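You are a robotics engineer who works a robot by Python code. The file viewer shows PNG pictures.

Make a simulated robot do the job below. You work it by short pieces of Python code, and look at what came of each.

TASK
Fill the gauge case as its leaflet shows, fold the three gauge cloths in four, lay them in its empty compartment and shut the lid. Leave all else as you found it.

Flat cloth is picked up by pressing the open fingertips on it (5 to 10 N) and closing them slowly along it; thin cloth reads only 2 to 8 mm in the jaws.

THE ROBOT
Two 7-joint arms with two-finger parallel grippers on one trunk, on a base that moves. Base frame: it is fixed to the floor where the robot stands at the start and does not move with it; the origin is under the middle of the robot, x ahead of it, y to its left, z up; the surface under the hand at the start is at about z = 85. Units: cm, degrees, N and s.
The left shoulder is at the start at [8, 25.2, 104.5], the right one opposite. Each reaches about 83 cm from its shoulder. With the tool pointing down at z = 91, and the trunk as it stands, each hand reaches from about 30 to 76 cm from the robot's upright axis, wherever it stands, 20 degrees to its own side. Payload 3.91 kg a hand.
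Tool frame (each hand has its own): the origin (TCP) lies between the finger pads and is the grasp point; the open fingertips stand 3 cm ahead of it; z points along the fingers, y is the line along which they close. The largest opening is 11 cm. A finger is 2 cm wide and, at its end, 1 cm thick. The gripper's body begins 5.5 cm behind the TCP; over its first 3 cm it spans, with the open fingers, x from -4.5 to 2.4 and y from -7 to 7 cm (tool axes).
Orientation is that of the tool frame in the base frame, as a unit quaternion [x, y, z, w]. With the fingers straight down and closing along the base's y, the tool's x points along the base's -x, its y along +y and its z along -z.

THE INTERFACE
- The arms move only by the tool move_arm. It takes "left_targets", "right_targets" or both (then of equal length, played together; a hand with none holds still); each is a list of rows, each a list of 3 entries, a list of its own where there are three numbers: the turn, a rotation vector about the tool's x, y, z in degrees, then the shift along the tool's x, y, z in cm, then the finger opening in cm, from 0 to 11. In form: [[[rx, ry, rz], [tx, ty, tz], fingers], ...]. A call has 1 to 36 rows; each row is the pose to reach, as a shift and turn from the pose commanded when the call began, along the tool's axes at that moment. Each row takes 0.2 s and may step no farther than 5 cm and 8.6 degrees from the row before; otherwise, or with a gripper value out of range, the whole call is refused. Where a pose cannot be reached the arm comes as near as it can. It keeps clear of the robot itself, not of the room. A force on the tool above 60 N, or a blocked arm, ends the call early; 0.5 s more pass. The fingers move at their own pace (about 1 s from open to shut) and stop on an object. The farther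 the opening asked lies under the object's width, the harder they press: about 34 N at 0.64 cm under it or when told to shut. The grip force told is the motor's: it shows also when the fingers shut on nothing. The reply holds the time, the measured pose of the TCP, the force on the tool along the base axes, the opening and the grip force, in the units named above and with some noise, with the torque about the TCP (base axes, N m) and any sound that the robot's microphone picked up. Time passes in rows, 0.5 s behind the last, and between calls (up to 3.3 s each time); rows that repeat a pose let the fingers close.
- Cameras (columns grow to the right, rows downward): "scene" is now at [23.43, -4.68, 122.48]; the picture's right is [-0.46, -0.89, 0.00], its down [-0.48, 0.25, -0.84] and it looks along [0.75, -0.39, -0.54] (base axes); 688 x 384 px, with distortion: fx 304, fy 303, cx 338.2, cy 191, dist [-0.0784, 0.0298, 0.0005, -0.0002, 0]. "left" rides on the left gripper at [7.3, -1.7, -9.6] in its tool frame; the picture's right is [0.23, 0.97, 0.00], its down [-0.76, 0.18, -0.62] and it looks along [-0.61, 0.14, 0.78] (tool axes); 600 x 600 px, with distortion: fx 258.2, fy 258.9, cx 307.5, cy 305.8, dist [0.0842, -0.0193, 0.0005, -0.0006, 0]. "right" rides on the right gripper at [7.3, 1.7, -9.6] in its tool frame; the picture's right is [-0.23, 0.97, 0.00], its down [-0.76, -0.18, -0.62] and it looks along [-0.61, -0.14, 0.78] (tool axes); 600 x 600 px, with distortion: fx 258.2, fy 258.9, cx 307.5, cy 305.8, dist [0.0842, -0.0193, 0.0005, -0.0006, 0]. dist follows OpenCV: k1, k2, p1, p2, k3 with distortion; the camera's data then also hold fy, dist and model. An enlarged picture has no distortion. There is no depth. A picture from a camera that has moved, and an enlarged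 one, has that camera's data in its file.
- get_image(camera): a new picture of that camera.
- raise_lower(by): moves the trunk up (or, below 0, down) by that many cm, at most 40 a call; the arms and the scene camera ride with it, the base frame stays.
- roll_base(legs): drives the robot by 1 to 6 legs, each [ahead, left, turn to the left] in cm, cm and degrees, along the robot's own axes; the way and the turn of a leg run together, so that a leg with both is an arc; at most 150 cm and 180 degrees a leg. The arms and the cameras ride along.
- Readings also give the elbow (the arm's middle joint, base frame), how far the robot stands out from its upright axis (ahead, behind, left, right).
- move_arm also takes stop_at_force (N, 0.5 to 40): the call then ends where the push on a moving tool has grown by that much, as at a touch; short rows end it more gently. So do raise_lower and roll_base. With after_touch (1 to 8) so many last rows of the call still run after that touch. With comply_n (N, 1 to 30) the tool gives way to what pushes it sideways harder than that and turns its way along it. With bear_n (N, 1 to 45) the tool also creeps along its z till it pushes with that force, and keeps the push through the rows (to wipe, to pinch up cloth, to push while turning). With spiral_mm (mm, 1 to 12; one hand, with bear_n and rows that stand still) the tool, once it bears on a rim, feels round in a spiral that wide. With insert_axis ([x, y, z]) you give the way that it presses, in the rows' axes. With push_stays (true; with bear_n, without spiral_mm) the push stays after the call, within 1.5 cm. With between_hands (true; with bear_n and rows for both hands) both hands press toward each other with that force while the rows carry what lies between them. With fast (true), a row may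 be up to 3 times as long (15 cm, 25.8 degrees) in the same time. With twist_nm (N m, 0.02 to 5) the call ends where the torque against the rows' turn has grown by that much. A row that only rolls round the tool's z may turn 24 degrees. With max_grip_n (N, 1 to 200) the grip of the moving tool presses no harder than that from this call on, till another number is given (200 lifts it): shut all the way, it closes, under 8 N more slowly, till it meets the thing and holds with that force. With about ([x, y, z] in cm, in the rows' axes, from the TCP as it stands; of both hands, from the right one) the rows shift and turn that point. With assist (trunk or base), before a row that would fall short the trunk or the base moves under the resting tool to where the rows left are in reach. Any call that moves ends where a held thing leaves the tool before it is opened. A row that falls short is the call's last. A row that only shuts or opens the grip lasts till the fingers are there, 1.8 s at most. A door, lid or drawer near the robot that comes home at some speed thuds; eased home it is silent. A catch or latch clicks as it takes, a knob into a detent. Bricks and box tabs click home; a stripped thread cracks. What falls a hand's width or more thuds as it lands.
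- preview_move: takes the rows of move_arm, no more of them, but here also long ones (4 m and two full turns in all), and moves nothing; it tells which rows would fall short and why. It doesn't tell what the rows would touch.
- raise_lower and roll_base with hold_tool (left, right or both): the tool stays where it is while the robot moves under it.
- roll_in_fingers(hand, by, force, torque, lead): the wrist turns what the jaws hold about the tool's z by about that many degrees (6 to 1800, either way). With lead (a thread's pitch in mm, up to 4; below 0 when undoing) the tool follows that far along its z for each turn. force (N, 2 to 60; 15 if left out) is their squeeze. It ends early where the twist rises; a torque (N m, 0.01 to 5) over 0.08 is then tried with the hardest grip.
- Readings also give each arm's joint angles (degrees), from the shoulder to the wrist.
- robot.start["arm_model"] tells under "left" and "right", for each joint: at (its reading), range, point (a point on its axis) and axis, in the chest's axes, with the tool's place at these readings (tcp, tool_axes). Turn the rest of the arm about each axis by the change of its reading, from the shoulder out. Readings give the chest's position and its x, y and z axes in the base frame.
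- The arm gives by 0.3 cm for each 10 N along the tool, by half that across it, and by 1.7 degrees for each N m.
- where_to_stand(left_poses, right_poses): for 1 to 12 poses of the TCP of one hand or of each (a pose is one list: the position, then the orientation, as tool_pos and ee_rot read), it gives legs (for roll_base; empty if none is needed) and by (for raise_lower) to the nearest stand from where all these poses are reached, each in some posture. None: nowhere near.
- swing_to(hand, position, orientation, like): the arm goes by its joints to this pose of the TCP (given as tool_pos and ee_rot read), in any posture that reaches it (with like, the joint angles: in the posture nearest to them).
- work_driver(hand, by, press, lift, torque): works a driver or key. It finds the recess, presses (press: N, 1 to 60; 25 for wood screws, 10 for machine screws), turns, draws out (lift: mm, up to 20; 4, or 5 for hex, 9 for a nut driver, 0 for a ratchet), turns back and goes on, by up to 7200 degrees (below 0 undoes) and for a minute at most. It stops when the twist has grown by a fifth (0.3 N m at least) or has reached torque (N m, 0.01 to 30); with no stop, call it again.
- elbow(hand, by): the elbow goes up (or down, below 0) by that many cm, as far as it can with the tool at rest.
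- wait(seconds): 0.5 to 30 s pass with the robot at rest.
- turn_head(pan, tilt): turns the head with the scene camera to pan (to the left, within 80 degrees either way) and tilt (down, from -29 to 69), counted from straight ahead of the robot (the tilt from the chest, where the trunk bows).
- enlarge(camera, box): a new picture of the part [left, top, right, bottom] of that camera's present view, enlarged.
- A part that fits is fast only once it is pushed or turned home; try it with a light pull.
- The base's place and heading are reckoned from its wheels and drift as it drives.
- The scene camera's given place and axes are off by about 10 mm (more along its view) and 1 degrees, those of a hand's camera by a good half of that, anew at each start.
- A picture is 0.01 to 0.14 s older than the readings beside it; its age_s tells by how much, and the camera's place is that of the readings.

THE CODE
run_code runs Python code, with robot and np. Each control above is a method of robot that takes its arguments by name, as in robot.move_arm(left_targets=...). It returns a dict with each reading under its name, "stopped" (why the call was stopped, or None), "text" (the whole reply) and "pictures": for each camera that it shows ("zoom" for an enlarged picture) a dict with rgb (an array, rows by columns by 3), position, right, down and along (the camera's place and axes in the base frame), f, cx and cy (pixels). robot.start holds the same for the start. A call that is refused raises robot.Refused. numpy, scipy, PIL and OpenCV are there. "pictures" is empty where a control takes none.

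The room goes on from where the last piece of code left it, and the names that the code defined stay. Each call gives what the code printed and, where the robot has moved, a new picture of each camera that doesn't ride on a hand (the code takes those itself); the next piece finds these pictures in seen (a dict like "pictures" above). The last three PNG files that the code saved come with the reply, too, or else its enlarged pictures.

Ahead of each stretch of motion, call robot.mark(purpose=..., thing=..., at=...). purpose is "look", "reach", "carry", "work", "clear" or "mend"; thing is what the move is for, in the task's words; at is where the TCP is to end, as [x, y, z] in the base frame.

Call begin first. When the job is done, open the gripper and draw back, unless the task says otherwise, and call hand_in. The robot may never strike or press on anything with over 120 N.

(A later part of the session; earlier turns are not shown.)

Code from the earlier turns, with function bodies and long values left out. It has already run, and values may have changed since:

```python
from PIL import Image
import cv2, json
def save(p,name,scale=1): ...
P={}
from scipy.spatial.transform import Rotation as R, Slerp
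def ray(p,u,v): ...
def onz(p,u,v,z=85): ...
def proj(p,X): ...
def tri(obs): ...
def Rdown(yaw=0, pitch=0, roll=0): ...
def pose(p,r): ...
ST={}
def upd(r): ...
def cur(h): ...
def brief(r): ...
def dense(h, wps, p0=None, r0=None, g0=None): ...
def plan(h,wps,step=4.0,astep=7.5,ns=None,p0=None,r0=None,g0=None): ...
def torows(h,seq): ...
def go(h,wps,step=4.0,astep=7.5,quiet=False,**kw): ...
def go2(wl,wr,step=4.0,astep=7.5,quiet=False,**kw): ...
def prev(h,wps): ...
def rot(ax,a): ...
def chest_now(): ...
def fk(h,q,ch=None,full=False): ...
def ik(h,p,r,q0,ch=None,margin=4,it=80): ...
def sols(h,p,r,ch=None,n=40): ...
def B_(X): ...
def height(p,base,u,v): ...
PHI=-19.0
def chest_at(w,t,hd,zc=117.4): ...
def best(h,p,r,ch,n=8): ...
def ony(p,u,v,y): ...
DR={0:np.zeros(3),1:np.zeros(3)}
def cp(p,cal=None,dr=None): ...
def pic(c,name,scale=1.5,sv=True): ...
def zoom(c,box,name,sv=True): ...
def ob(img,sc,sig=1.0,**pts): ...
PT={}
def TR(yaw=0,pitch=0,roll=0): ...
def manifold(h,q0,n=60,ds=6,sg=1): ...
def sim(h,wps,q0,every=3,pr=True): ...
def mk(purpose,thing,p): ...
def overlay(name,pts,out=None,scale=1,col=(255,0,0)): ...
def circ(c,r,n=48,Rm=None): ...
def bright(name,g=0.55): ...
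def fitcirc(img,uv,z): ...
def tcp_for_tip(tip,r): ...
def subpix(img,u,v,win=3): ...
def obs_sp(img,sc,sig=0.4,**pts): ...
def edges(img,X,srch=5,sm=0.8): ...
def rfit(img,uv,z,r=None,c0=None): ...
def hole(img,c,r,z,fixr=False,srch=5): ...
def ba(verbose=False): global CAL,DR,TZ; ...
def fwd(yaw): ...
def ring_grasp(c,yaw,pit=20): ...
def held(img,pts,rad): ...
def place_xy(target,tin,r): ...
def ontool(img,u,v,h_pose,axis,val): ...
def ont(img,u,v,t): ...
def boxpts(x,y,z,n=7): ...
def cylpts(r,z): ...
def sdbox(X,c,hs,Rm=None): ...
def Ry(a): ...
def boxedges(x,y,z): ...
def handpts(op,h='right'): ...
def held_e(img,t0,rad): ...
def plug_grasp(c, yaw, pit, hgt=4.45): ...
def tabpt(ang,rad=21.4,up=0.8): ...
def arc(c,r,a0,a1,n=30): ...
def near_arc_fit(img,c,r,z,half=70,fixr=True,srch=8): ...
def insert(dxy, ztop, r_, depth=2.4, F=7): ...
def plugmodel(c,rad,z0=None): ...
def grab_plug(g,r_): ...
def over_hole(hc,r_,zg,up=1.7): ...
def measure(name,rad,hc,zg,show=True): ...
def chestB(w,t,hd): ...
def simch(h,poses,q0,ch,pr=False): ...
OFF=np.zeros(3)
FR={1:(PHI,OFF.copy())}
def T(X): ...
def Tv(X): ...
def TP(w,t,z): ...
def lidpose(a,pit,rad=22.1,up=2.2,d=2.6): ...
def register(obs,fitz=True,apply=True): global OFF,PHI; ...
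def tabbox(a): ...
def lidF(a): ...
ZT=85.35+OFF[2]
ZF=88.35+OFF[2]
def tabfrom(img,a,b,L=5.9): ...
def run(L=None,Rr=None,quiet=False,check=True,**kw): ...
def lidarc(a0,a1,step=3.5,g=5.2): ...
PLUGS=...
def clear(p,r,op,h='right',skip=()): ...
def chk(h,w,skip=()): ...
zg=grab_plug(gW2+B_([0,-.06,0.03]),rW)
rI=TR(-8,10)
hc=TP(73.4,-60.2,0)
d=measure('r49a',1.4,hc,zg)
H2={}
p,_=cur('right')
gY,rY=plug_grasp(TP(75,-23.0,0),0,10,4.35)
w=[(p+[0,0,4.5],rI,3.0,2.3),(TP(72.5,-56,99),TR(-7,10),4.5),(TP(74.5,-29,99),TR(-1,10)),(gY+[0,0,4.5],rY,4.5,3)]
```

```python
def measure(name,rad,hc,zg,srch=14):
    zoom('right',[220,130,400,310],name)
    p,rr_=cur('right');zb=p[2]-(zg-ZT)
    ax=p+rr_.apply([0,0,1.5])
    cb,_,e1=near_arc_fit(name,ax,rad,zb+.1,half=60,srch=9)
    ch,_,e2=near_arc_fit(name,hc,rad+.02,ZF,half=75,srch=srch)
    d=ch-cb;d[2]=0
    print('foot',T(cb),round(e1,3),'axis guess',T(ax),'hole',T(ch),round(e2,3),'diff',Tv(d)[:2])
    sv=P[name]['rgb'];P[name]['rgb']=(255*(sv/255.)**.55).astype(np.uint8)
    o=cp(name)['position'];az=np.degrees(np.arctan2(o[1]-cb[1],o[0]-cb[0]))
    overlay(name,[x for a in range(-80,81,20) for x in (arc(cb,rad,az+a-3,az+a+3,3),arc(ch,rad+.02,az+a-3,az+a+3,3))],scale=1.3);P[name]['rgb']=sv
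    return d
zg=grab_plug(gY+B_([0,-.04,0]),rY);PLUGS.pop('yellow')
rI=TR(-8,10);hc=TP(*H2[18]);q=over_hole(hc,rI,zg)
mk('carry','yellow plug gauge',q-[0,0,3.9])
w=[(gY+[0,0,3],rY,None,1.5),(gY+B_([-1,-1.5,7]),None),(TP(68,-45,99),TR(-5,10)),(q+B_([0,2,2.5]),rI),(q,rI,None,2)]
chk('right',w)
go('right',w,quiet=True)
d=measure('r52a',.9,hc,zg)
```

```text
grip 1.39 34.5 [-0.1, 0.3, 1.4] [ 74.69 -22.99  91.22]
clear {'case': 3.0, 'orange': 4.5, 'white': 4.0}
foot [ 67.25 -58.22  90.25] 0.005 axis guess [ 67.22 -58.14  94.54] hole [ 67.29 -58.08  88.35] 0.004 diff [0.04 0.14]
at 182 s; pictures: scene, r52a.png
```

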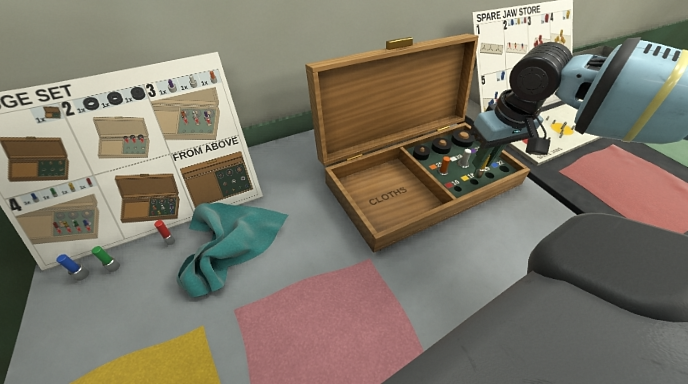

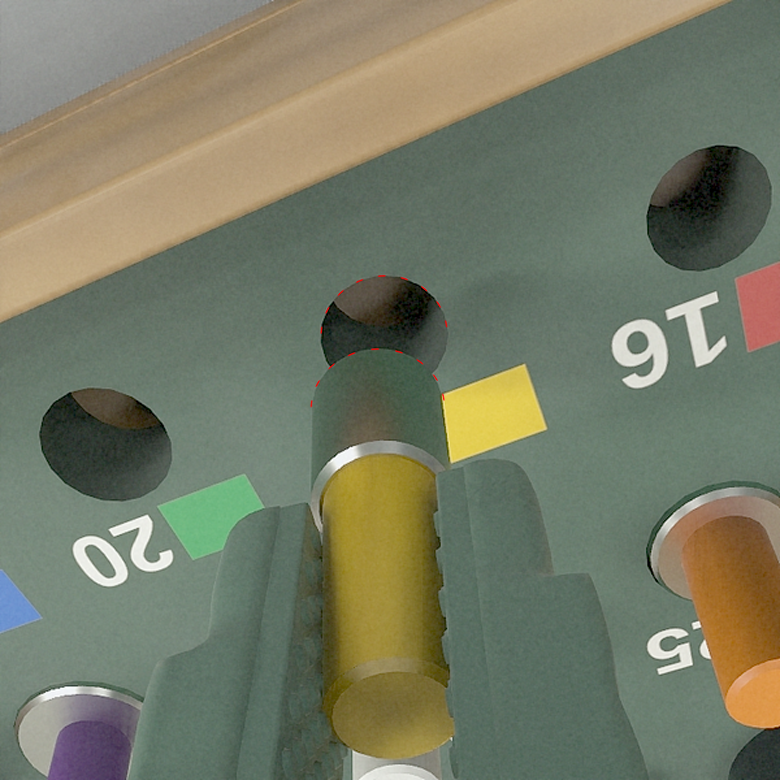

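```python
insert(d,zg+ZF-ZT,rI)
zoom('right',[200,90,420,310],'r53a');bright('r53a',.55)
```

```text
sunk 2.19 [ 67.04 -57.93  92.03] [ 67.   -57.95  94.22] [-0.1, -1.1, 3.1] None
at 184 s; pictures: scene, r53a.png
```

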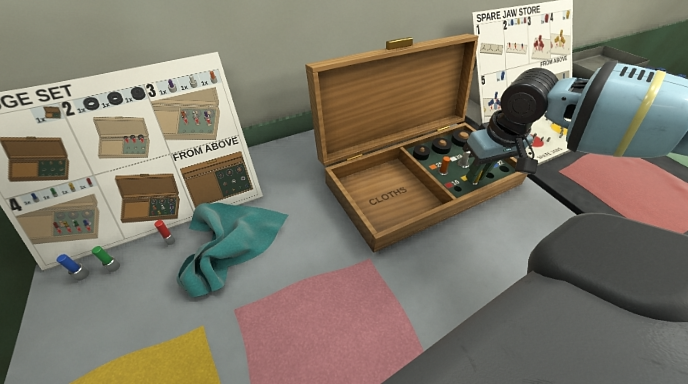

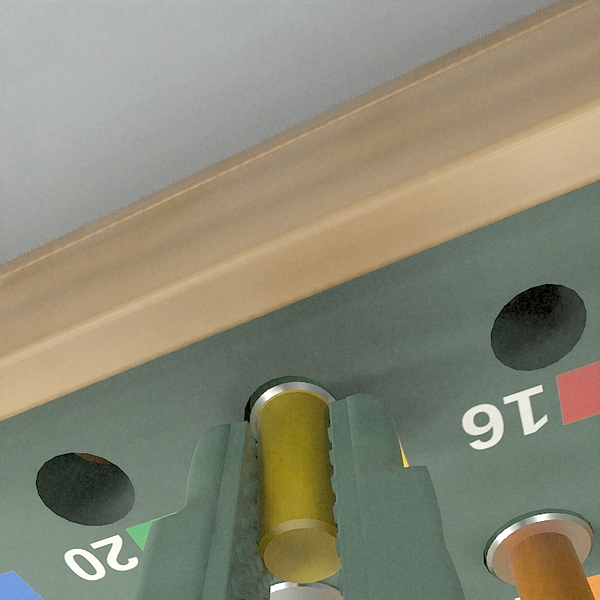

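```python
PLUGS['yellow']=(67.35,-58.1,86.15)
bx=T([*ST['robot x, y, heading'][:2],0]);print(bx,ST['robot x, y, heading'][2]-PHI)
def chestB(w,t,hd):
    cp_,cR=chest_at(w,t,hd);Rz=rot([0,0,1],np.radians(PHI));return Rz@cp_+OFF*[1,1,0],Rz@cR
for hd in(20,25,30):
    ch=chestB(bx[0],bx[1],hd)
    gB,rB=plug_grasp(TP(81.7,19.7,0),40,20,4.35)
    for hn,yw in((22,-20),(16,-10)):
        rI=TR(yw,20);q=over_hole(TP(*H2[hn]),rI,gB[2])
        w=[(gB,rB),(gB+[0,0,3],rB),(TP(78,15,99),rB),(TP(74,-25,100),TR(10,20)),(TP(68,-48,100),TR(yw/2,20)),(q+[0,0,4],rI),(q-[0,0,4],rI)]
        seq=[(a,b) for a,b,_ in plan('right',w,p0=gB,r0=rB)[0]]
        print(hd,hn,simch('right',seq,[115,15,-100,60,80,-65,45],ch))
```

```text
[20.16 -8.16 -0.17] 4.972044856771548
20 22 (np.float64(0.01), np.float64(11.4), array([ 131.7 ,  122.91, -108.28,  102.25,   72.48,  -70.42,   22.33]))
20 16 (np.float64(0.01), np.float64(11.6), array([ 128.44,  119.91, -111.29,  124.21,   66.96,  -71.07,   38.29]))
25 22 (np.float64(0.01), np.float64(8.5), array([ 131.57,  131.07, -105.02,  102.4 ,   72.11,  -72.08,   18.7 ]))
25 16 (np.float64(0.01), np.float64(8.6), array([ 129.49,  129.68, -109.36,  125.32,   66.76,  -73.18,   33.97]))
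30 22 (np.float64(0.01), np.float64(6.0), array([ 129.24,  138.32, -101.82,  101.79,   73.3 ,  -71.65,   15.38]))
30 16 (np.float64(0.02), np.float64(6.2), array([ 123.63,  137.6 , -105.5 ,  125.72,   68.69,  -69.84,   31.48]))
at 184 s; pictures: none, as the robot has not moved
```

```python
p,rI=cur('right')
mk('clear','yellow plug gauge',p+[0,0,5])
go('right',[(p,rI,3.0)],quiet=True,check=False)
w=[(p+[0,0,4.5],rI,3.0,2.3),(TP(67,-54,99),TR(-6,12),4.5),(TP(67,-42,101),TR(0,16))]
chk('right',w,skip=('yellow',));go('right',w,quiet=True)
gR,rR=plug_grasp(TP(82.2,4.1,0),25,20,4.35)
mk('reach','red plug gauge',gR)
r=upd(robot.roll_base(legs=[[0,0,20]]));brief(r);print(ST['robot x, y, heading'],T(ST['right_tool_pos']));STAND=3;DR[3]=np.zeros(3)
w=[(TP(78.5,-2,99),rR,4.5),(gR+B_([-.8,-.4,5]),rR,4.5,3)]
chk('right',w);go('right',w,quiet=True)
zoom('right',[170,100,470,400],'r54a')
overlay('r54a',plugmodel(TP(82.2,4.1,0),.8)+plugmodel(TP(80.95,14.3,0),1.0)+plugmodel(TP(81.7,19.7,0),1.1))
```

```text
clear {'case': 0.5, 'orange': 3.5, 'white': 4.0}
t=188.6 stopped=None
 left: pos [63.58, 17.35, 112.04] q [0.879, 0.469, -0.076, 0.042] F [0.1, 0.3, -0.5] w 11.0 g 0.1
 right: pos [64.11, -47.16, 101.27] q [-0.008, 0.991, 0.003, 0.136] F [0.5, -0.4, 0.4] w 4.48 g 0.1
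[16.5, -13.67, 6.2] [ 75.67 -24.36 101.1 ]
clear {'red': 2.3}
at 191 s; pictures: scene, r54a.png
```

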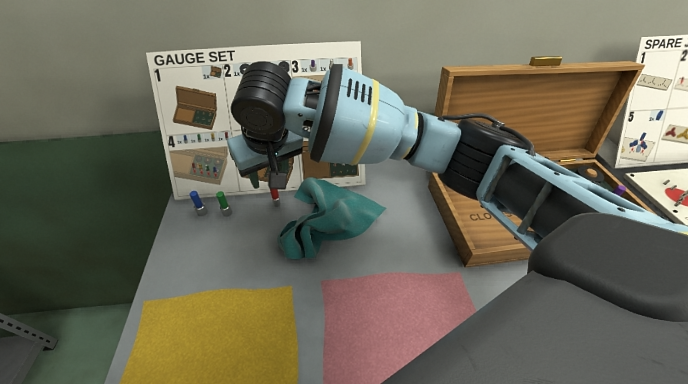

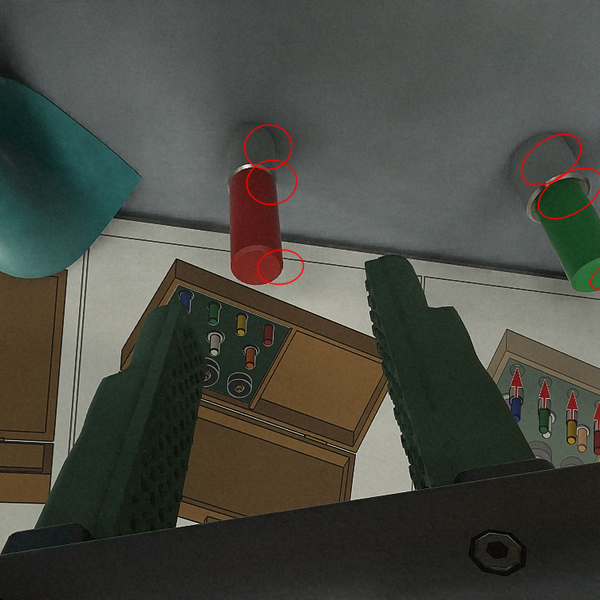

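```python
cR=onz(cp('r54a'),257,269,ZT+5.85);print(T(cR),T(near_arc_fit('r54a',cR,.8,ZT+.1,srch=6)[0]))
dR=T(cR)-[82.2,4.1,91.2];dR[2]=0
def grab_plug(g,r_,op=3.8):
    go('right',[(g+[0,0,3.2],r_,op,2),(g+[0,0,1.4],r_,op,1.8),(g,r_,op,.7)],quiet=True)
    r=go('right',[(g,r_,0.0)],quiet=True,check=False);print('grip',r['right_gripper_width'],r['right_grip_force'],r['right_contact_force'],T(cur('right')[0]))
    return cur('right')[0][2]
gR,rR=plug_grasp(cR,25,20,4.35)
zg=grab_plug(gR,rR);PLUGS.pop('red')
rI=TR(-10,20);hc=TP(*H2[16]);q=over_hole(hc,rI,zg)
mk('carry','red plug gauge',q-[0,0,3.9])
w=[(gR+[0,0,3],rR,None,1.5),(gR+B_([-2.5,-1,7.5]),None),(TP(75,-25,100),TR(8,20)),(TP(68.5,-46,99),TR(-7,20)),(q+B_([0,1.5,2.5]),rI),(q,rI,None,2)]
chk('right',w)
go('right',w,quiet=True)
d=measure('r55a',.8,hc,zg,srch=20)
```

```text
[82.31  3.45 91.2 ] [82.19  3.38 85.45]
grip 1.4 34.4 [0.6, -0.8, 0.3] [81.79  3.19 91.16]
clear {'case': 2.9, 'leaf': 4.2, 'orange': 3.7, 'yellow': 3.0}
foot [ 67.47 -53.59  89.98] 0.0 axis guess [ 67.43 -53.47  94.28] hole [ 66.89 -53.42  88.35] 0.004 diff [-0.58  0.18]
at 198 s; pictures: scene, r55a.png
```

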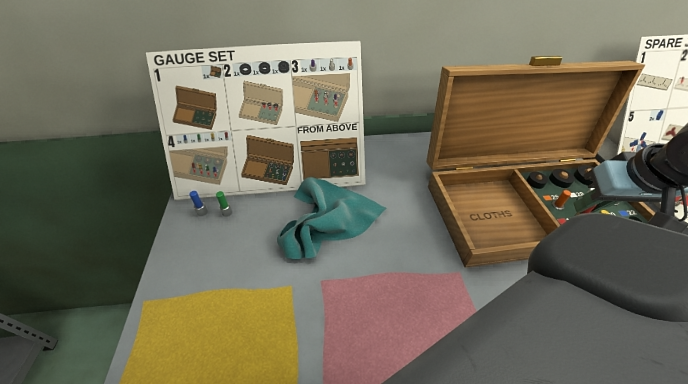

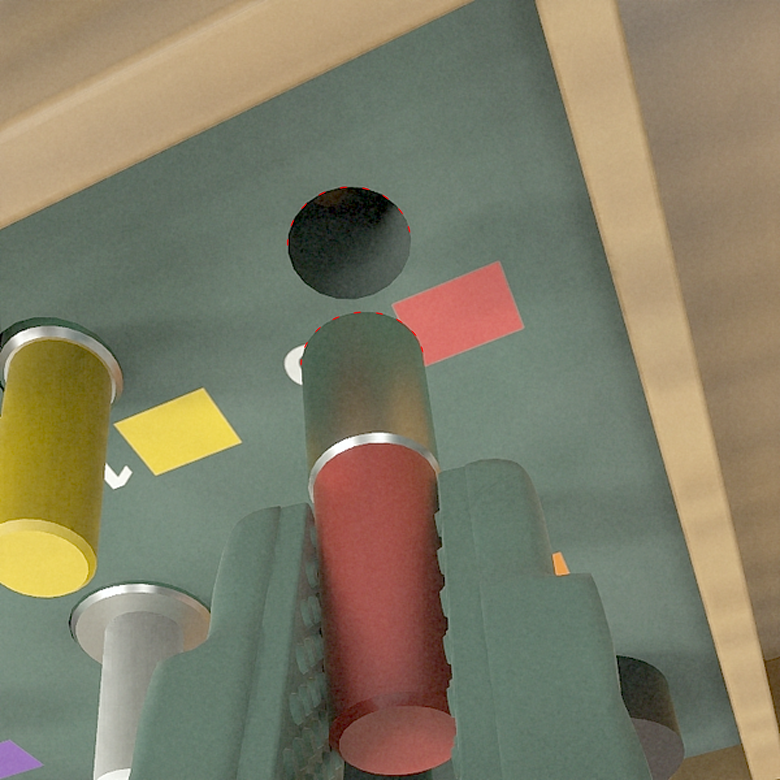

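```python
im='r55a'
a=onz(cp(im),499/1.3,261/1.3,ZF);b=onz(cp(im),204/1.3,388/1.3,ZF);a2=onz(cp(im),524/1.3,327/1.3,ZF);b2=onz(cp(im),242/1.3,441/1.3,ZF)
print('spacing',np.linalg.norm(a-b),np.linalg.norm(a2-b2),'cam height',cp(im)['position'][2]-ZF)
print('hole r',hole(im,TP(66.89,-53.42,0),.82,ZF)[1])
p,rr_=cur('right');zb=p[2]-(zg-ZT)
for dz in(-.2,0,.2):
    print(dz,T(near_arc_fit(im,TP(67.47,-53.59,0),.8,zb+dz+.1,half=60)[0]),T(onz(cp(im),398/1.3,740/1.3,zb+dz+5.85)))
```

```text
spacing 4.6798287738402236 4.682551410600137 cam height 13.603073886949645
hole r 0.8233132533323961
-0.2 [ 67.62 -53.64  89.78] [ 67.85 -53.73  95.53]
0 [ 67.47 -53.59  89.98] [ 67.54 -53.63  95.73]
0.2 [ 67.33 -53.55  90.18] [ 67.23 -53.53  95.93]
at 198 s; pictures: none, as the robot has not moved
```

```python
def insert(dxy,ztop,r_,depth=2.4,F=7):
    p,_=cur('right');q=p+dxy;q[2]=ztop
    r=go('right',[(q+[0,0,.9],r_,None,.6),(q+[0,0,.5],r_,None,.6),(q+[0,0,-depth],r_,None,.35)],stop_at_force=F,comply_n=2.5,quiet=True)
    p,_=cur('right');print('sunk',round(ztop-p[2],2),T(p),T(q),r['right_contact_force'],r['stopped'])
    return ztop-p[2]
insert(d+.08*fwd(-10),zg+ZF-ZT,rI)
zoom('right',[200,90,420,310],'r56a');bright('r56a',.55)
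```

```text
sunk 2.39 [ 66.49 -53.27  91.77] [ 66.42 -53.22  94.16] [2.4, -2.3, 0.8] None
at 200 s; pictures: scene, r56a.png
```

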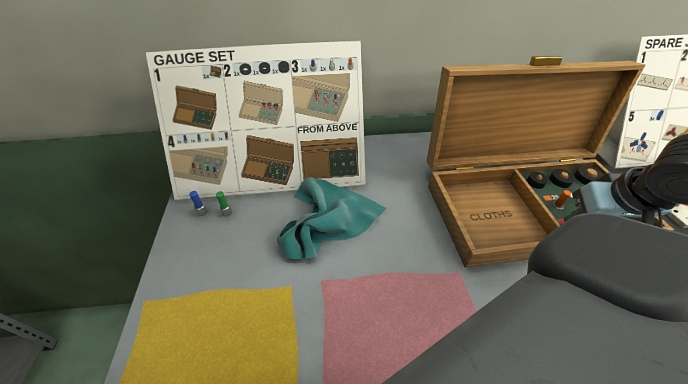

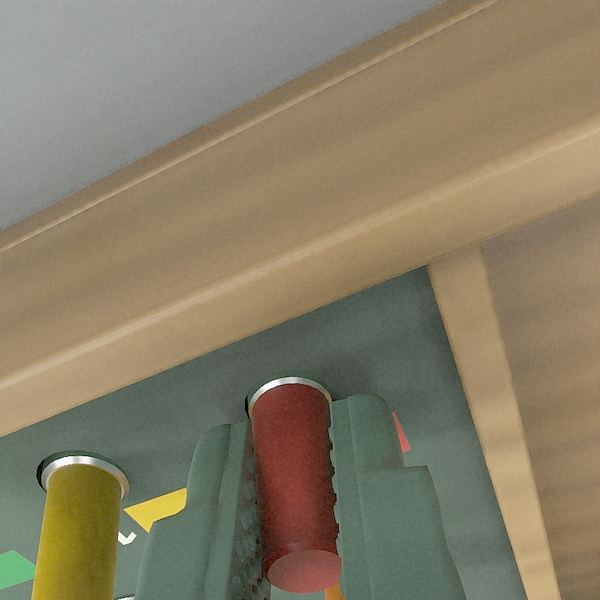

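```python
PLUGS['red']=(66.95,-53.45,86.15);PLUGS['yellow']=(67.0,-58.15,86.15)
for k in('green','blue'):PLUGS[k]=tuple(np.array(PLUGS[k])+dR)
p,rI=cur('right')
mk('clear','red plug gauge',p+[0,0,5])
go('right',[(p,rI,2.5)],quiet=True,check=False)
gG,rG=plug_grasp(TP(*PLUGS['green']),35,20,4.35)
w=[(p+[0,0,4.5],rI,2.5,2.3),(TP(68,-48,99.5),TR(-7,20),3.8),(TP(75,-22,100),TR(10,20)),(TP(77.5,7,99),TR(31,20)),(gG+B_([-.8,-.5,5]),rG,3.8,3)]
chk('right',w,skip=('red',))
mk('reach','green plug gauge',gG)
go('right',w,quiet=True)
zoom('right',[170,100,470,400],'r57a')
overlay('r57a',plugmodel(TP(*PLUGS['green']),1.0)+plugmodel(TP(*PLUGS['blue']),1.1))
```

```text
clear {'case': 1.0, 'green': 2.2, 'blue': 3.3, 'orange': 3.9, 'yellow': 1.5}
at 206 s; pictures: scene, r57a.png
```

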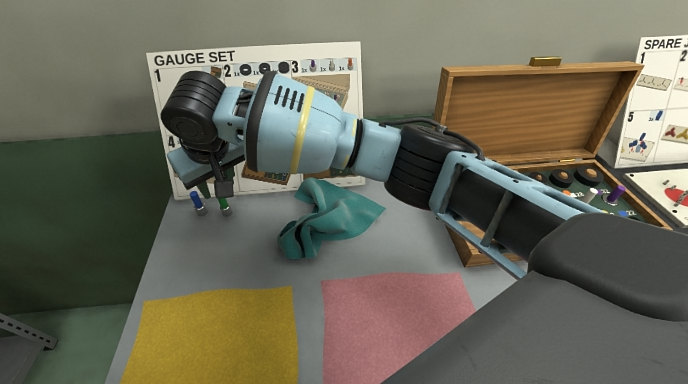

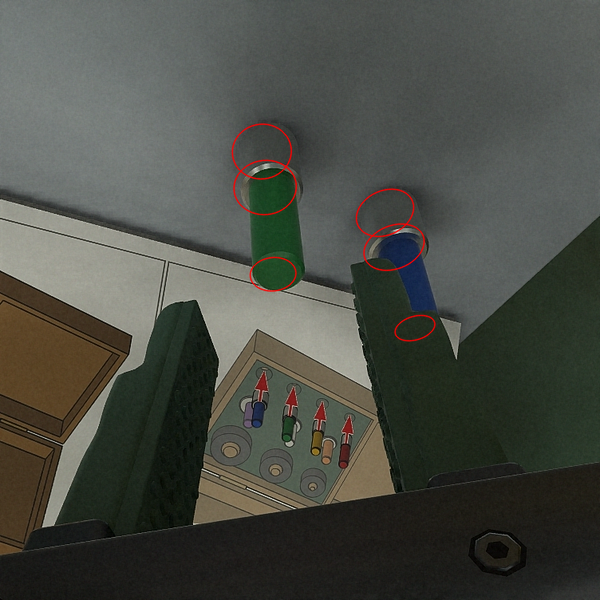

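```python
cG=onz(cp('r57a'),280,274,ZT+5.85);print(T(cG));dG=T(cG)-np.array(PLUGS['green']);dG[2]=0;PLUGS['blue']=tuple(np.array(PLUGS['blue'])+dG)
gG,rG=plug_grasp(cG,35,20,4.35)
zg=grab_plug(gG,rG);PLUGS.pop('green')
rI=TR(-15,20);hc=TP(*(H2[20]+[-.42,.05,0]));q=over_hole(hc,rI,zg)
mk('carry','green plug gauge',q-[0,0,3.9])
w=[(gG+[0,0,3],rG,None,1.5),(gG+B_([-2.5,-2,7.5]),None),(TP(75,-22,100.5),TR(10,20)),(TP(68,-48,100.8),TR(-8,20)),(q+B_([0,1.2,4.8]),rI),(q+[0,0,2.2],rI,None,2),(q,rI,None,2)]
chk('right',w)
go('right',w,quiet=True)
d=measure('r58a',1.0,hc,zg,srch=20)
```

```text
[80.94 13.82 91.2 ]
grip 1.4 33.7 [0.6, -0.3, 0.5] [80.46 13.53 91.14]
clear {'case': 2.9, 'blue': 2.8, 'purple': 4.9, 'white': 4.1, 'yellow': 2.9}
foot [ 67.02 -62.93  89.86] 0.002 axis guess [ 67.05 -62.82  94.13] hole [ 67.04 -63.03  88.35] 0.004 diff [ 0.02 -0.1 ]
at 214 s; pictures: scene, r58a.png
```

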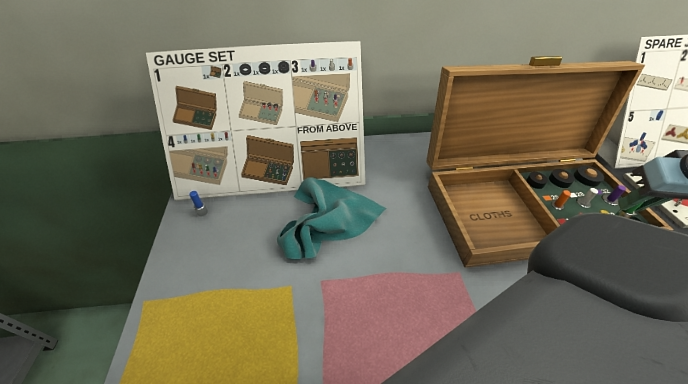

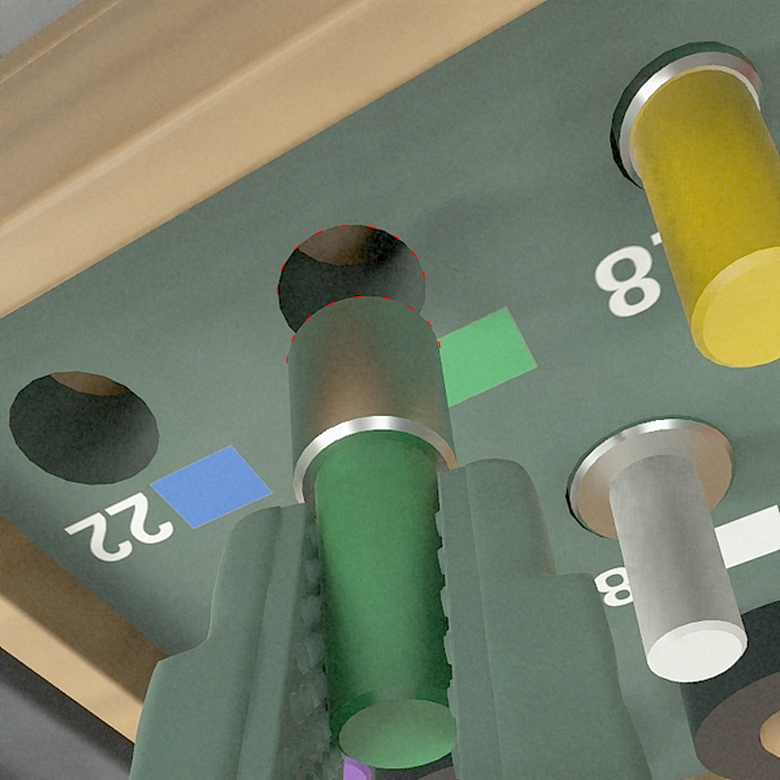

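```python
h22=T(hole('r58a',TP(67.1,-67.7,0),1.11,ZF,srch=15)[0]);print(h22)
insert(d+.13*fwd(-15),zg+ZF-ZT,rI,depth=2.5)
zoom('right',[200,90,420,310],'r59a');bright('r59a',.55)
```

```text
[ 67.08 -67.7   88.35]
sunk 2.37 [ 66.7  -62.81  91.77] [ 66.71 -62.81  94.14] [-0.4, -0.7, 1.1] None
at 216 s; pictures: scene, r59a.png
```

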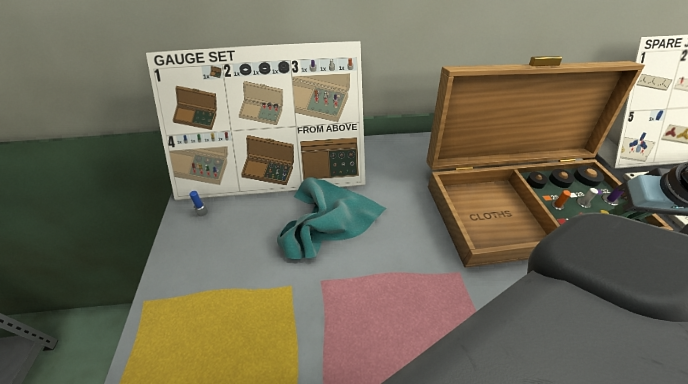

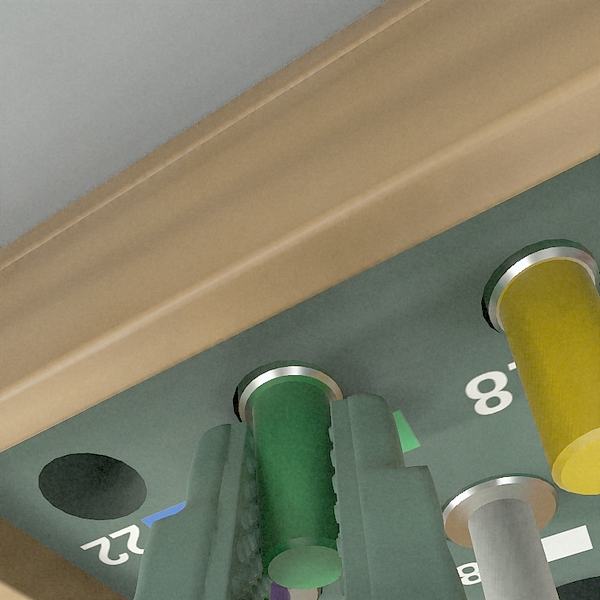

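```python
PLUGS['green']=(67.05,-63.0,86.15)
p,rI=cur('right')
mk('clear','green plug gauge',p+[0,0,5])
go('right',[(p,rI,2.5)],quiet=True,check=False)
gB,rB=plug_grasp(TP(*PLUGS['blue']),40,20,4.35)
w=[(p+[0,0,4.8],rI,2.5,2.4),(TP(68,-56,99.5),TR(-11,20),3.8),(TP(75,-22,100),TR(10,20)),(TP(78,12,99),TR(36,20)),(gB+B_([-.8,-.6,5]),rB,3.8,3)]
chk('right',w,skip=('green',))
mk('reach','blue plug gauge',gB)
go('right',w,quiet=True)
zoom('right',[170,100,470,400],'r60a')
overlay('r60a',plugmodel(TP(*PLUGS['blue']),1.1))
```

```text
clear {'case': 0.3, 'blue': 2.3, 'orange': 4.7, 'purple': 4.4, 'white': 3.2, 'yellow': 0.8, 'red': 3.6}
at 223 s; pictures: scene, r60a.png
```

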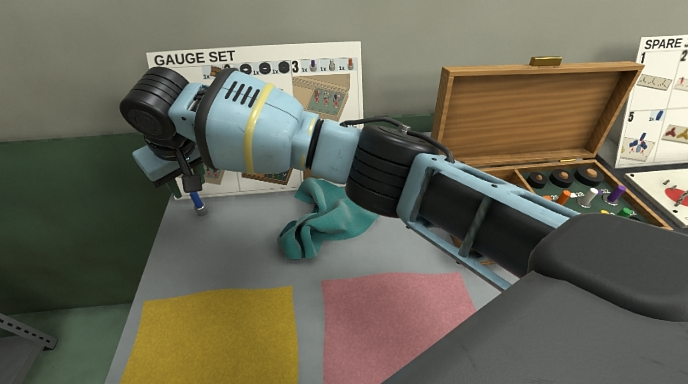

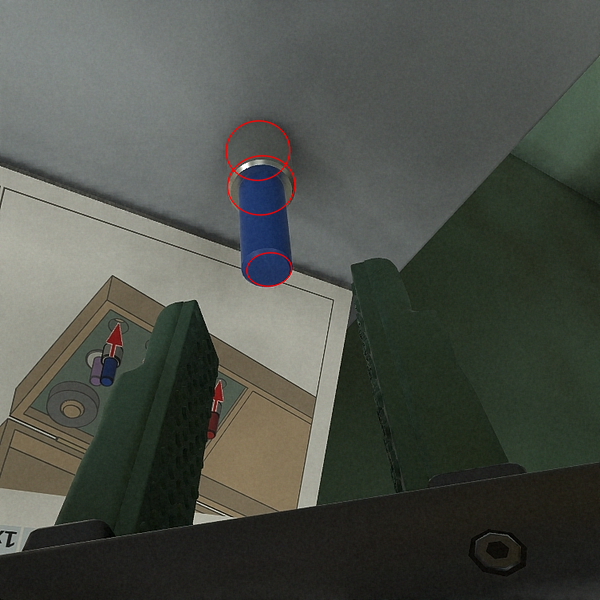

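```python
cB=onz(cp('r60a'),267,270,ZT+5.85);print(T(cB))
gB,rB=plug_grasp(cB,40,20,4.35)
zg=grab_plug(gB,rB);PLUGS.pop('blue')
rI=TR(-12,20);hc=TP(*h22);q=over_hole(hc,rI,zg)
mk('carry','blue plug gauge',q-[0,0,3.9])
w=[(gB+[0,0,3],rB,None,1.5),(gB+B_([-3,-3,7.5]),None),(TP(75,-22,100.5),TR(10,20)),(TP(68,-50,100.8),TR(-8,20)),(q+B_([0,1.2,4.8]),rI),(q+[0,0,2.2],rI,None,2),(q,rI,None,2)]
chk('right',w)
go('right',w,quiet=True)
d=measure('r61a',1.1,hc,zg,srch=20)
```

```text
[81.68 19.16 91.2 ]
grip 1.42 34.0 [1.0, -1.0, 0.9] [81.34 18.74 91.12]
clear {'case': 2.9, 'leaf': 4.7, 'purple': 4.0, 'green': 3.0}
foot [ 67.3  -67.84  90.07] 0.005 axis guess [ 67.31 -67.74  94.33] hole [ 67.15 -67.83  88.35] 0.005 diff [-0.15  0.01]
at 231 s; pictures: scene, r61a.png
```

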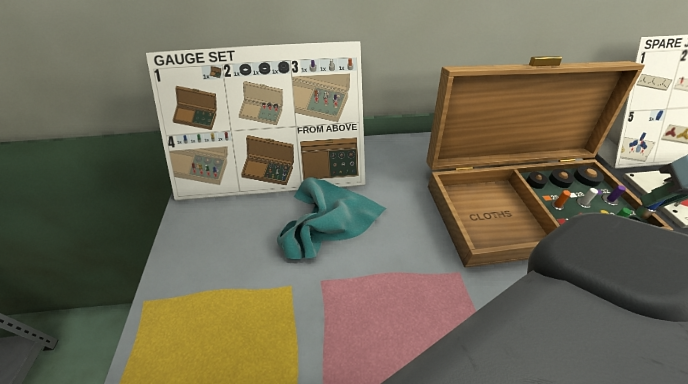

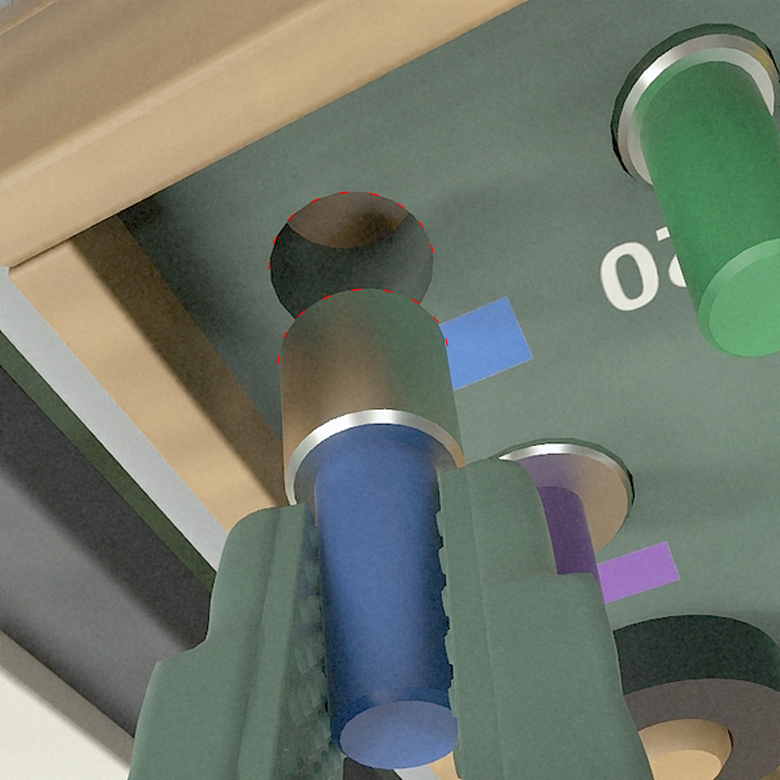

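```python
insert(d+.13*fwd(-12),zg+ZF-ZT,rI,depth=2.5)
zoom('right',[200,90,420,310],'r62a');bright('r62a',.55)
```

```text
sunk 2.33 [ 66.78 -67.65  91.79] [ 66.78 -67.65  94.12] [-0.4, -0.4, 1.0] None
at 234 s; pictures: scene, r62a.png
```

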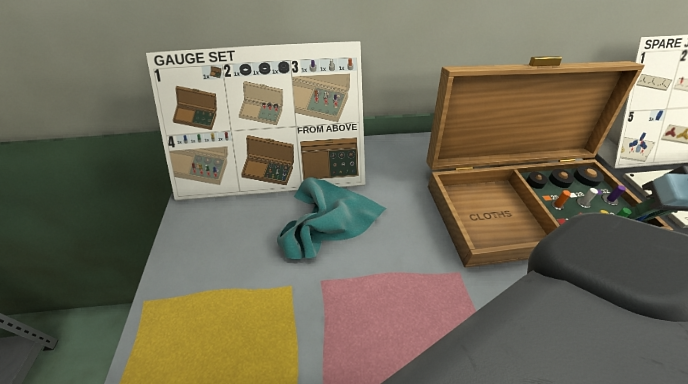

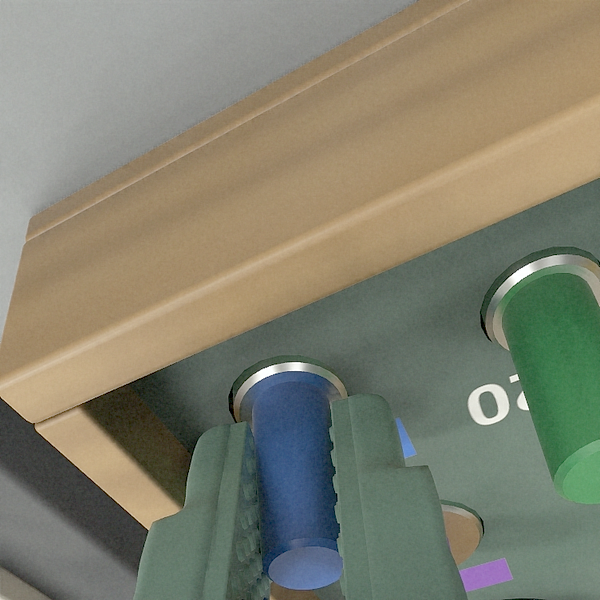

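```python
PLUGS['blue']=(67.15,-67.8,86.15)
p,rI=cur('right')
mk('clear','blue plug gauge',TP(70,-52,106))
go('right',[(p,rI,2.4)],quiet=True,check=False)
w=[(p+[0,0,5],rI,2.4,2.5),(TP(68,-62,102),TR(-5,10),4.0),(TP(69,-54,106),TR(10,0),4.0)]
go('right',w,quiet=True)
pic('right','r63');print(ST['right_joint angles'],ST['left_joint angles'])
```

```text
[69.2, 122.3, -53.7, 107.4, 110.2, -80.7, 5.4] [119.3, 46.9, -74.3, 92.3, 105.4, -108.2, -79.7]
at 237 s; pictures: scene, r63.png
```

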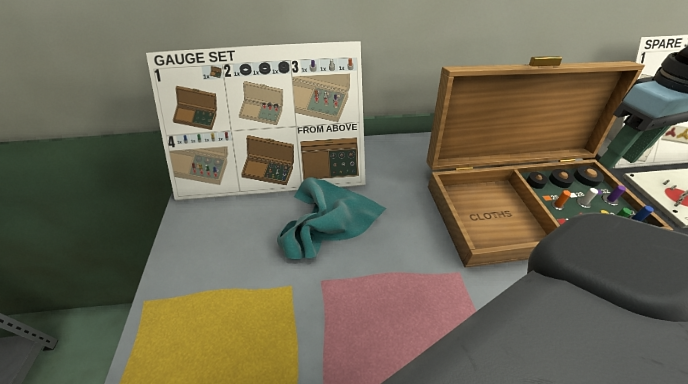

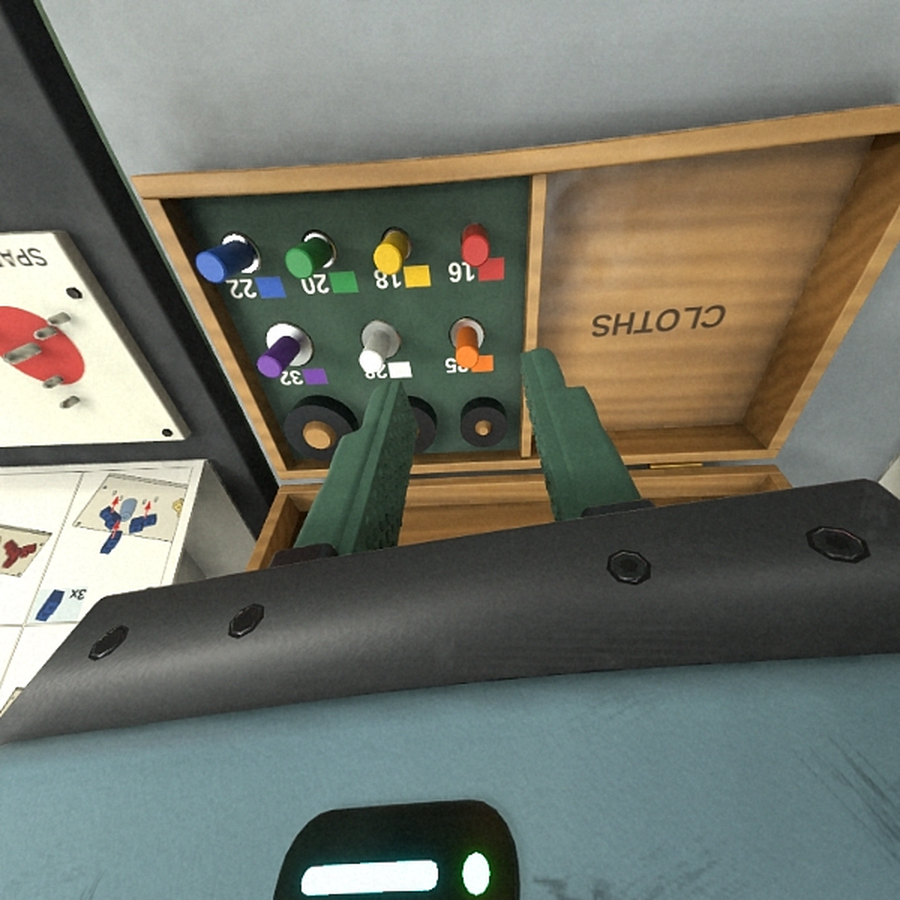

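```python
def TRc(yaw,tw=0,tt=0):
    # vertical tool with given yaw, then fingers leaned toward -w by tw and toward -t by tt
    return R.from_euler('z',PHI,degrees=True)*R.from_euler('y',tw,degrees=True)*R.from_euler('x',-tt,degrees=True)*Rdown(yaw)
print(Tv(TRc(90,30).apply([0,0,1])),Tv(TRc(0,0,30).apply([0,0,1])))
def tip(w,t,z,r): return TP(w,t,z)-r.apply([0,0,3])
def foldposes(t,yaw,w0=39.6,w1=59.6,tw=40):
    out=[]
    for s in np.linspace(0,1,9):
        r=TRc(yaw,tw*s);out.append((tip(w0+(w1-w0)*s,t,85.4+7*np.sin(np.pi*s)+2*s,r),r))
    return out
for st in[(10,-2,0),(13,-2,0),(13,-6,0)]:
    ch=chestB(*st);print(st)
    for nm,h,t,yaw in[('yL','left',23.8,-90),('yR','right',3,90),('pL','left',-5,-90),('pR','right',-26,90)]:
        q0=[100,60,-70,120,90,-90,-70] if h=='left' else [100,60,-70,120,90,-90,-20]
        ps=foldposes(t,yaw);a,b,q=simch(h,ps[:1],q0,ch);print('  ',nm,q.round(),T(fk(h,q,ch,True)[2][3]).round(),[x.round() if np.ndim(x) else x for x in simch(h,ps,q,ch)])
```

```text
[-0.5  -0.   -0.87] [ 0.   -0.5  -0.87]
(10, -2, 0)
   yL [ 88.  67. -83. 142.  71. -87. -15.] [ 30.  53. 110.] [np.float64(0.59), np.float64(2.0), array([ 115.,   24., -120.,   55.,  126., -103.,  -65.])]
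   yR [ 95.   5. -91. 114.  72. -95.  19.] [ 47. -27. 105.] [np.float64(2.53), np.float64(2.0), array([ 103.,  -21.,  -99.,    6.,  114., -112.,  -57.])]
   pL [ 94.   8. -91. 118.  71. -96.  19.] [ 47.  25. 105.] [np.float64(2.78), np.float64(5.2), array([ 104.,  -16.,  -99.,   19.,  117., -110.,  -52.])]
   pR [ 89.  63. -85. 142.  71. -88. -11.] [ 32. -55. 109.] [np.float64(0.57), np.float64(2.0), array([ 114.,   22., -119.,   55.,  126., -103.,  -63.])]
(13, -2, 0)
   yL [ 91.  67. -89. 142.  74. -86. -15.] [ 33.  53. 111.] [np.float64(2.66), np.float64(2.0), array([ 115.,   30., -116.,   67.,  123., -101.,  -58.])]
   yR [ 95.   3. -93. 118.  71. -96.  25.] [ 50. -26. 105.] [np.float64(0.02), np.float64(2.7), array([ 103.,  -20., -103.,   17.,  121., -110.,  -51.])]
   pL [ 94.   7. -92. 122.  71. -96.  25.] [ 50.  24. 105.] [np.float64(0.02), np.float64(8.8), array([ 105.,  -12., -104.,   31.,  123., -106.,  -46.])]
   pR [ 101.   62. -100.  142.   75.  -83.   -9.] [ 36. -55. 112.] [np.float64(2.65), np.float64(2.0), array([ 119.,   26., -124.,   67.,  130.,  -97.,  -59.])]
(13, -6, 0)
   yL [ 90.  77. -88. 142.  74. -82. -24.] [ 28.  51. 112.] [np.float64(2.33), np.float64(2.0), array([ 116.,   33., -119.,   66.,  123., -101.,  -63.])]
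   yR [ 95.  -4. -93. 111.  72. -95.  24.] [ 50. -26. 105.] [np.float64(1.62), np.float64(2.0), array([ 102.,  -21.,  -90.,   21.,  109., -107.,  -45.])]
   pL [ 94.  14. -92. 128.  70. -96.  24.] [ 49.  24. 105.] [np.float64(0.02), np.float64(11.8), array([ 107.,   -3., -105.,   44.,  125., -103.,  -44.])]
   pR [100.  53. -98. 142.  73. -86.   1.] [ 40. -56. 111.] [np.float64(2.24), np.float64(2.0), array([ 115.,   23., -117.,   66.,  127.,  -98.,  -54.])]
at 237 s; pictures: none, as the robot has not moved
```

```python
def drive(w,t,hd,**kw):
    x,y,a=ST['robot x, y, heading'];tg=TP(w,t,0)[:2]-[x,y];th=PHI+hd-a
    al=R.from_euler('z',-(a+th/2),degrees=True).apply([*tg,0])[:2]
    if abs(th)>1: al=al*np.radians(th/2)/np.sin(np.radians(th/2))
    r=upd(robot.roll_base(legs=[[float(al[0]),float(al[1]),float(th)]],**kw))
    print(r['stopped'],'base',T([*ST['robot x, y, heading'][:2],0])[:2],round(ST['robot x, y, heading'][2]-PHI,1),'L',T(ST['left_tool_pos']),'R',T(ST['right_tool_pos']),[x for x in r['text'].split('\n') if 'heard' in x or 'bump' in x])
    global STAND;STAND+=1;DR[STAND]=np.zeros(3)
    return r
mk('reach','pink gauge cloth',TP(39.6,-26,88.5))
drive(11.5,-15.5,0)
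upd(robot.turn_head(pan=0,tilt=58))
pic('scene','s64',2)
```

```text
None base [ 11.65 -15.76] 0.6 L [ 61.63  10.86 111.92] R [ 37.66 -77.74 105.95] []
at 240 s; pictures: scene, s64.png
```

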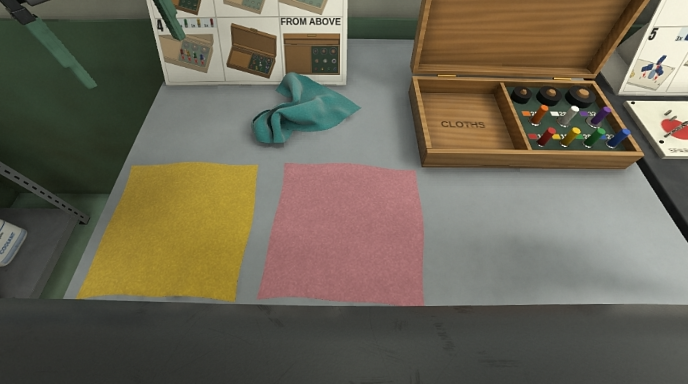

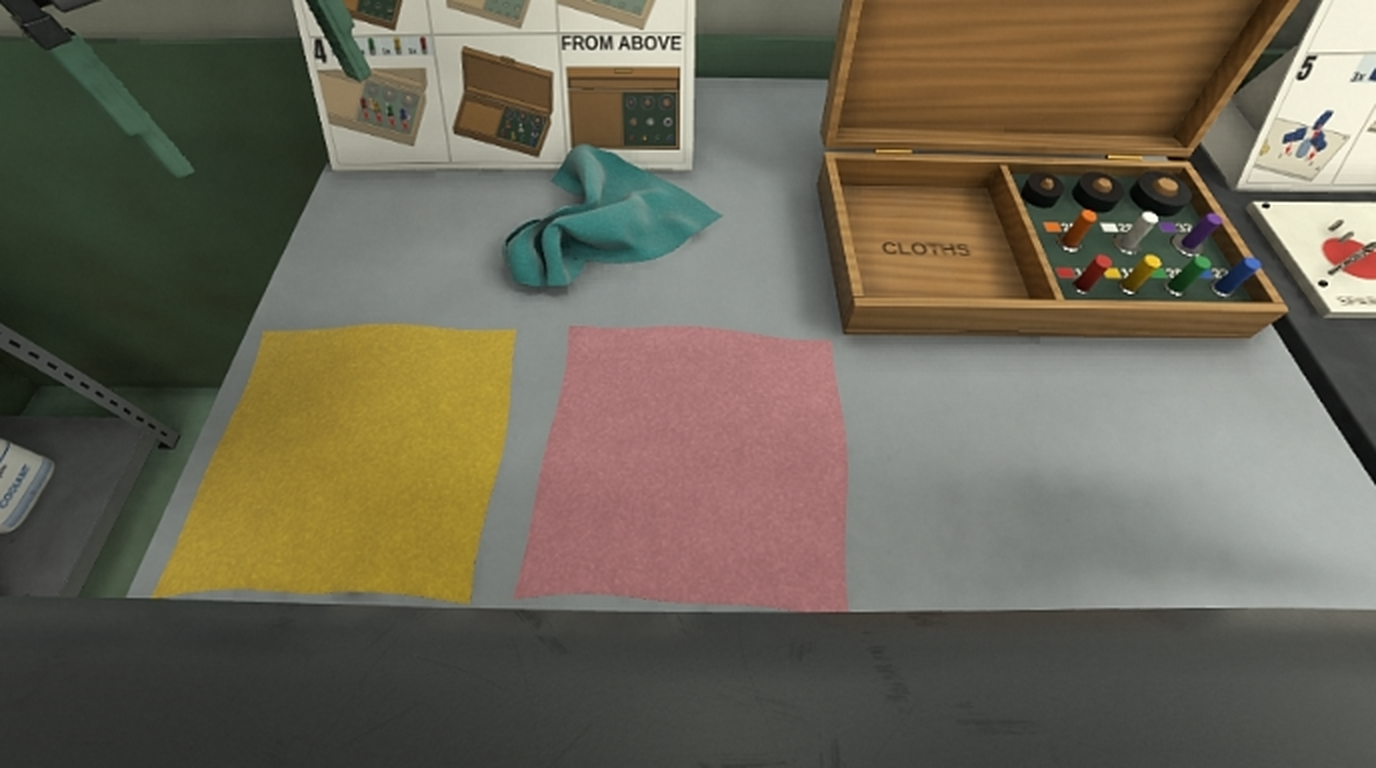

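```python
def ortho(img,w0,w1,t0,t1,z=85.5,pxcm=20,name=None,grid=5,gam=1,marks=()):
    ws=np.arange(w1,w0,-1/pxcm);ts=np.arange(t1,t0,-1/pxcm);Wg,Tg=np.meshgrid(ws,ts,indexing='ij')
    X=B_(np.stack([Wg.ravel(),Tg.ravel(),np.full(Wg.size,z)],1))+OFF;p=cp(img)
    uv=proj(p,X).astype(np.float32);C=X-p['position'];dep=C@p['along'];bad=(dep<0.42*np.linalg.norm(C,axis=1));uv[bad]=-99
    im=cv2.remap(P[img]['rgb'],uv[:,0].reshape(Wg.shape),uv[:,1].reshape(Wg.shape),cv2.INTER_CUBIC)
    if gam!=1: im=(255*(im/255.)**gam).astype(np.uint8)
    raw=im.copy();ov=im.copy()
    for w_ in np.arange(np.ceil(w0/grid)*grid,w1,grid):
        y=int((w1-w_)*pxcm);cv2.line(ov,(0,y),(im.shape[1],y),(255,255,255),1)
    for t_ in np.arange(np.ceil(t0/grid)*grid,t1,grid):
        x=int((t1-t_)*pxcm);cv2.line(ov,(x,0),(x,im.shape[0]),(255,255,255),1)
    im=cv2.addWeighted(ov,.3,im,.7,0)
    for w_ in np.arange(np.ceil(w0/grid)*grid,w1,grid): cv2.putText(im,str(int(w_)),(2,int((w1-w_)*pxcm)+4),0,.45,(0,0,0),1,cv2.LINE_AA)
    for t_ in np.arange(np.ceil(t0/grid)*grid,t1,grid): cv2.putText(im,str(int(t_)),(int((t1-t_)*pxcm)-10,12),0,.45,(0,0,0),1,cv2.LINE_AA)
    for m in marks: cv2.drawMarker(im,(int((t1-m[1])*pxcm),int((w1-m[0])*pxcm)),(255,0,0),cv2.MARKER_CROSS,10,1)
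    Image.fromarray(im).save((name or 'o_'+img)+'.png');return raw
for n,(u,v) in dict(pNL=(514,598),pFL=(569,326),pFR=(831,341),yNL=(153,598),yNR=(471,602),yFR=(516,330),yFL=(263,332),cNL=(845,333),leafR=(692,170),leafL=(331,170),tealB=(722,215)).items():
    print(n,T(onz(cp('s64'),u/2,v/2,ZT+.1)),R.from_euler('z',-FR[1][0],degrees=True).apply(PT[n]) if n in PT else '')
ortho('s64',33,70,-35,30,pxcm=16);
```

```text
pNL [38.17 -2.49 85.45] [38.57 -2.41 85.08]
pFL [63.18 -3.86 85.45] [63.56 -3.98 85.27]
pFR [ 61.95 -28.48  85.45] [ 62.2  -28.81  85.27]
yNL [37.08 25.46 85.45] [37.57 25.78 85.17]
yNR [37.77  0.69 85.45] [38.1   0.9  85.24]
yFR [62.63  1.13 85.45] [63.17  1.09 85.19]
yFL [62.07 26.1  85.45] [62.59 26.12 85.39]
cNL [ 62.9  -29.92  85.45] 
leafR [ 85.51 -15.33  85.45] [ 85.97 -15.54  85.43]
leafL [85.52 27.03 85.45] [85.71 26.49 85.85]
tealB [ 78.28 -18.61  85.45] [ 78.74 -18.85  85.21]
at 240 s; pictures: o_s64.png
```

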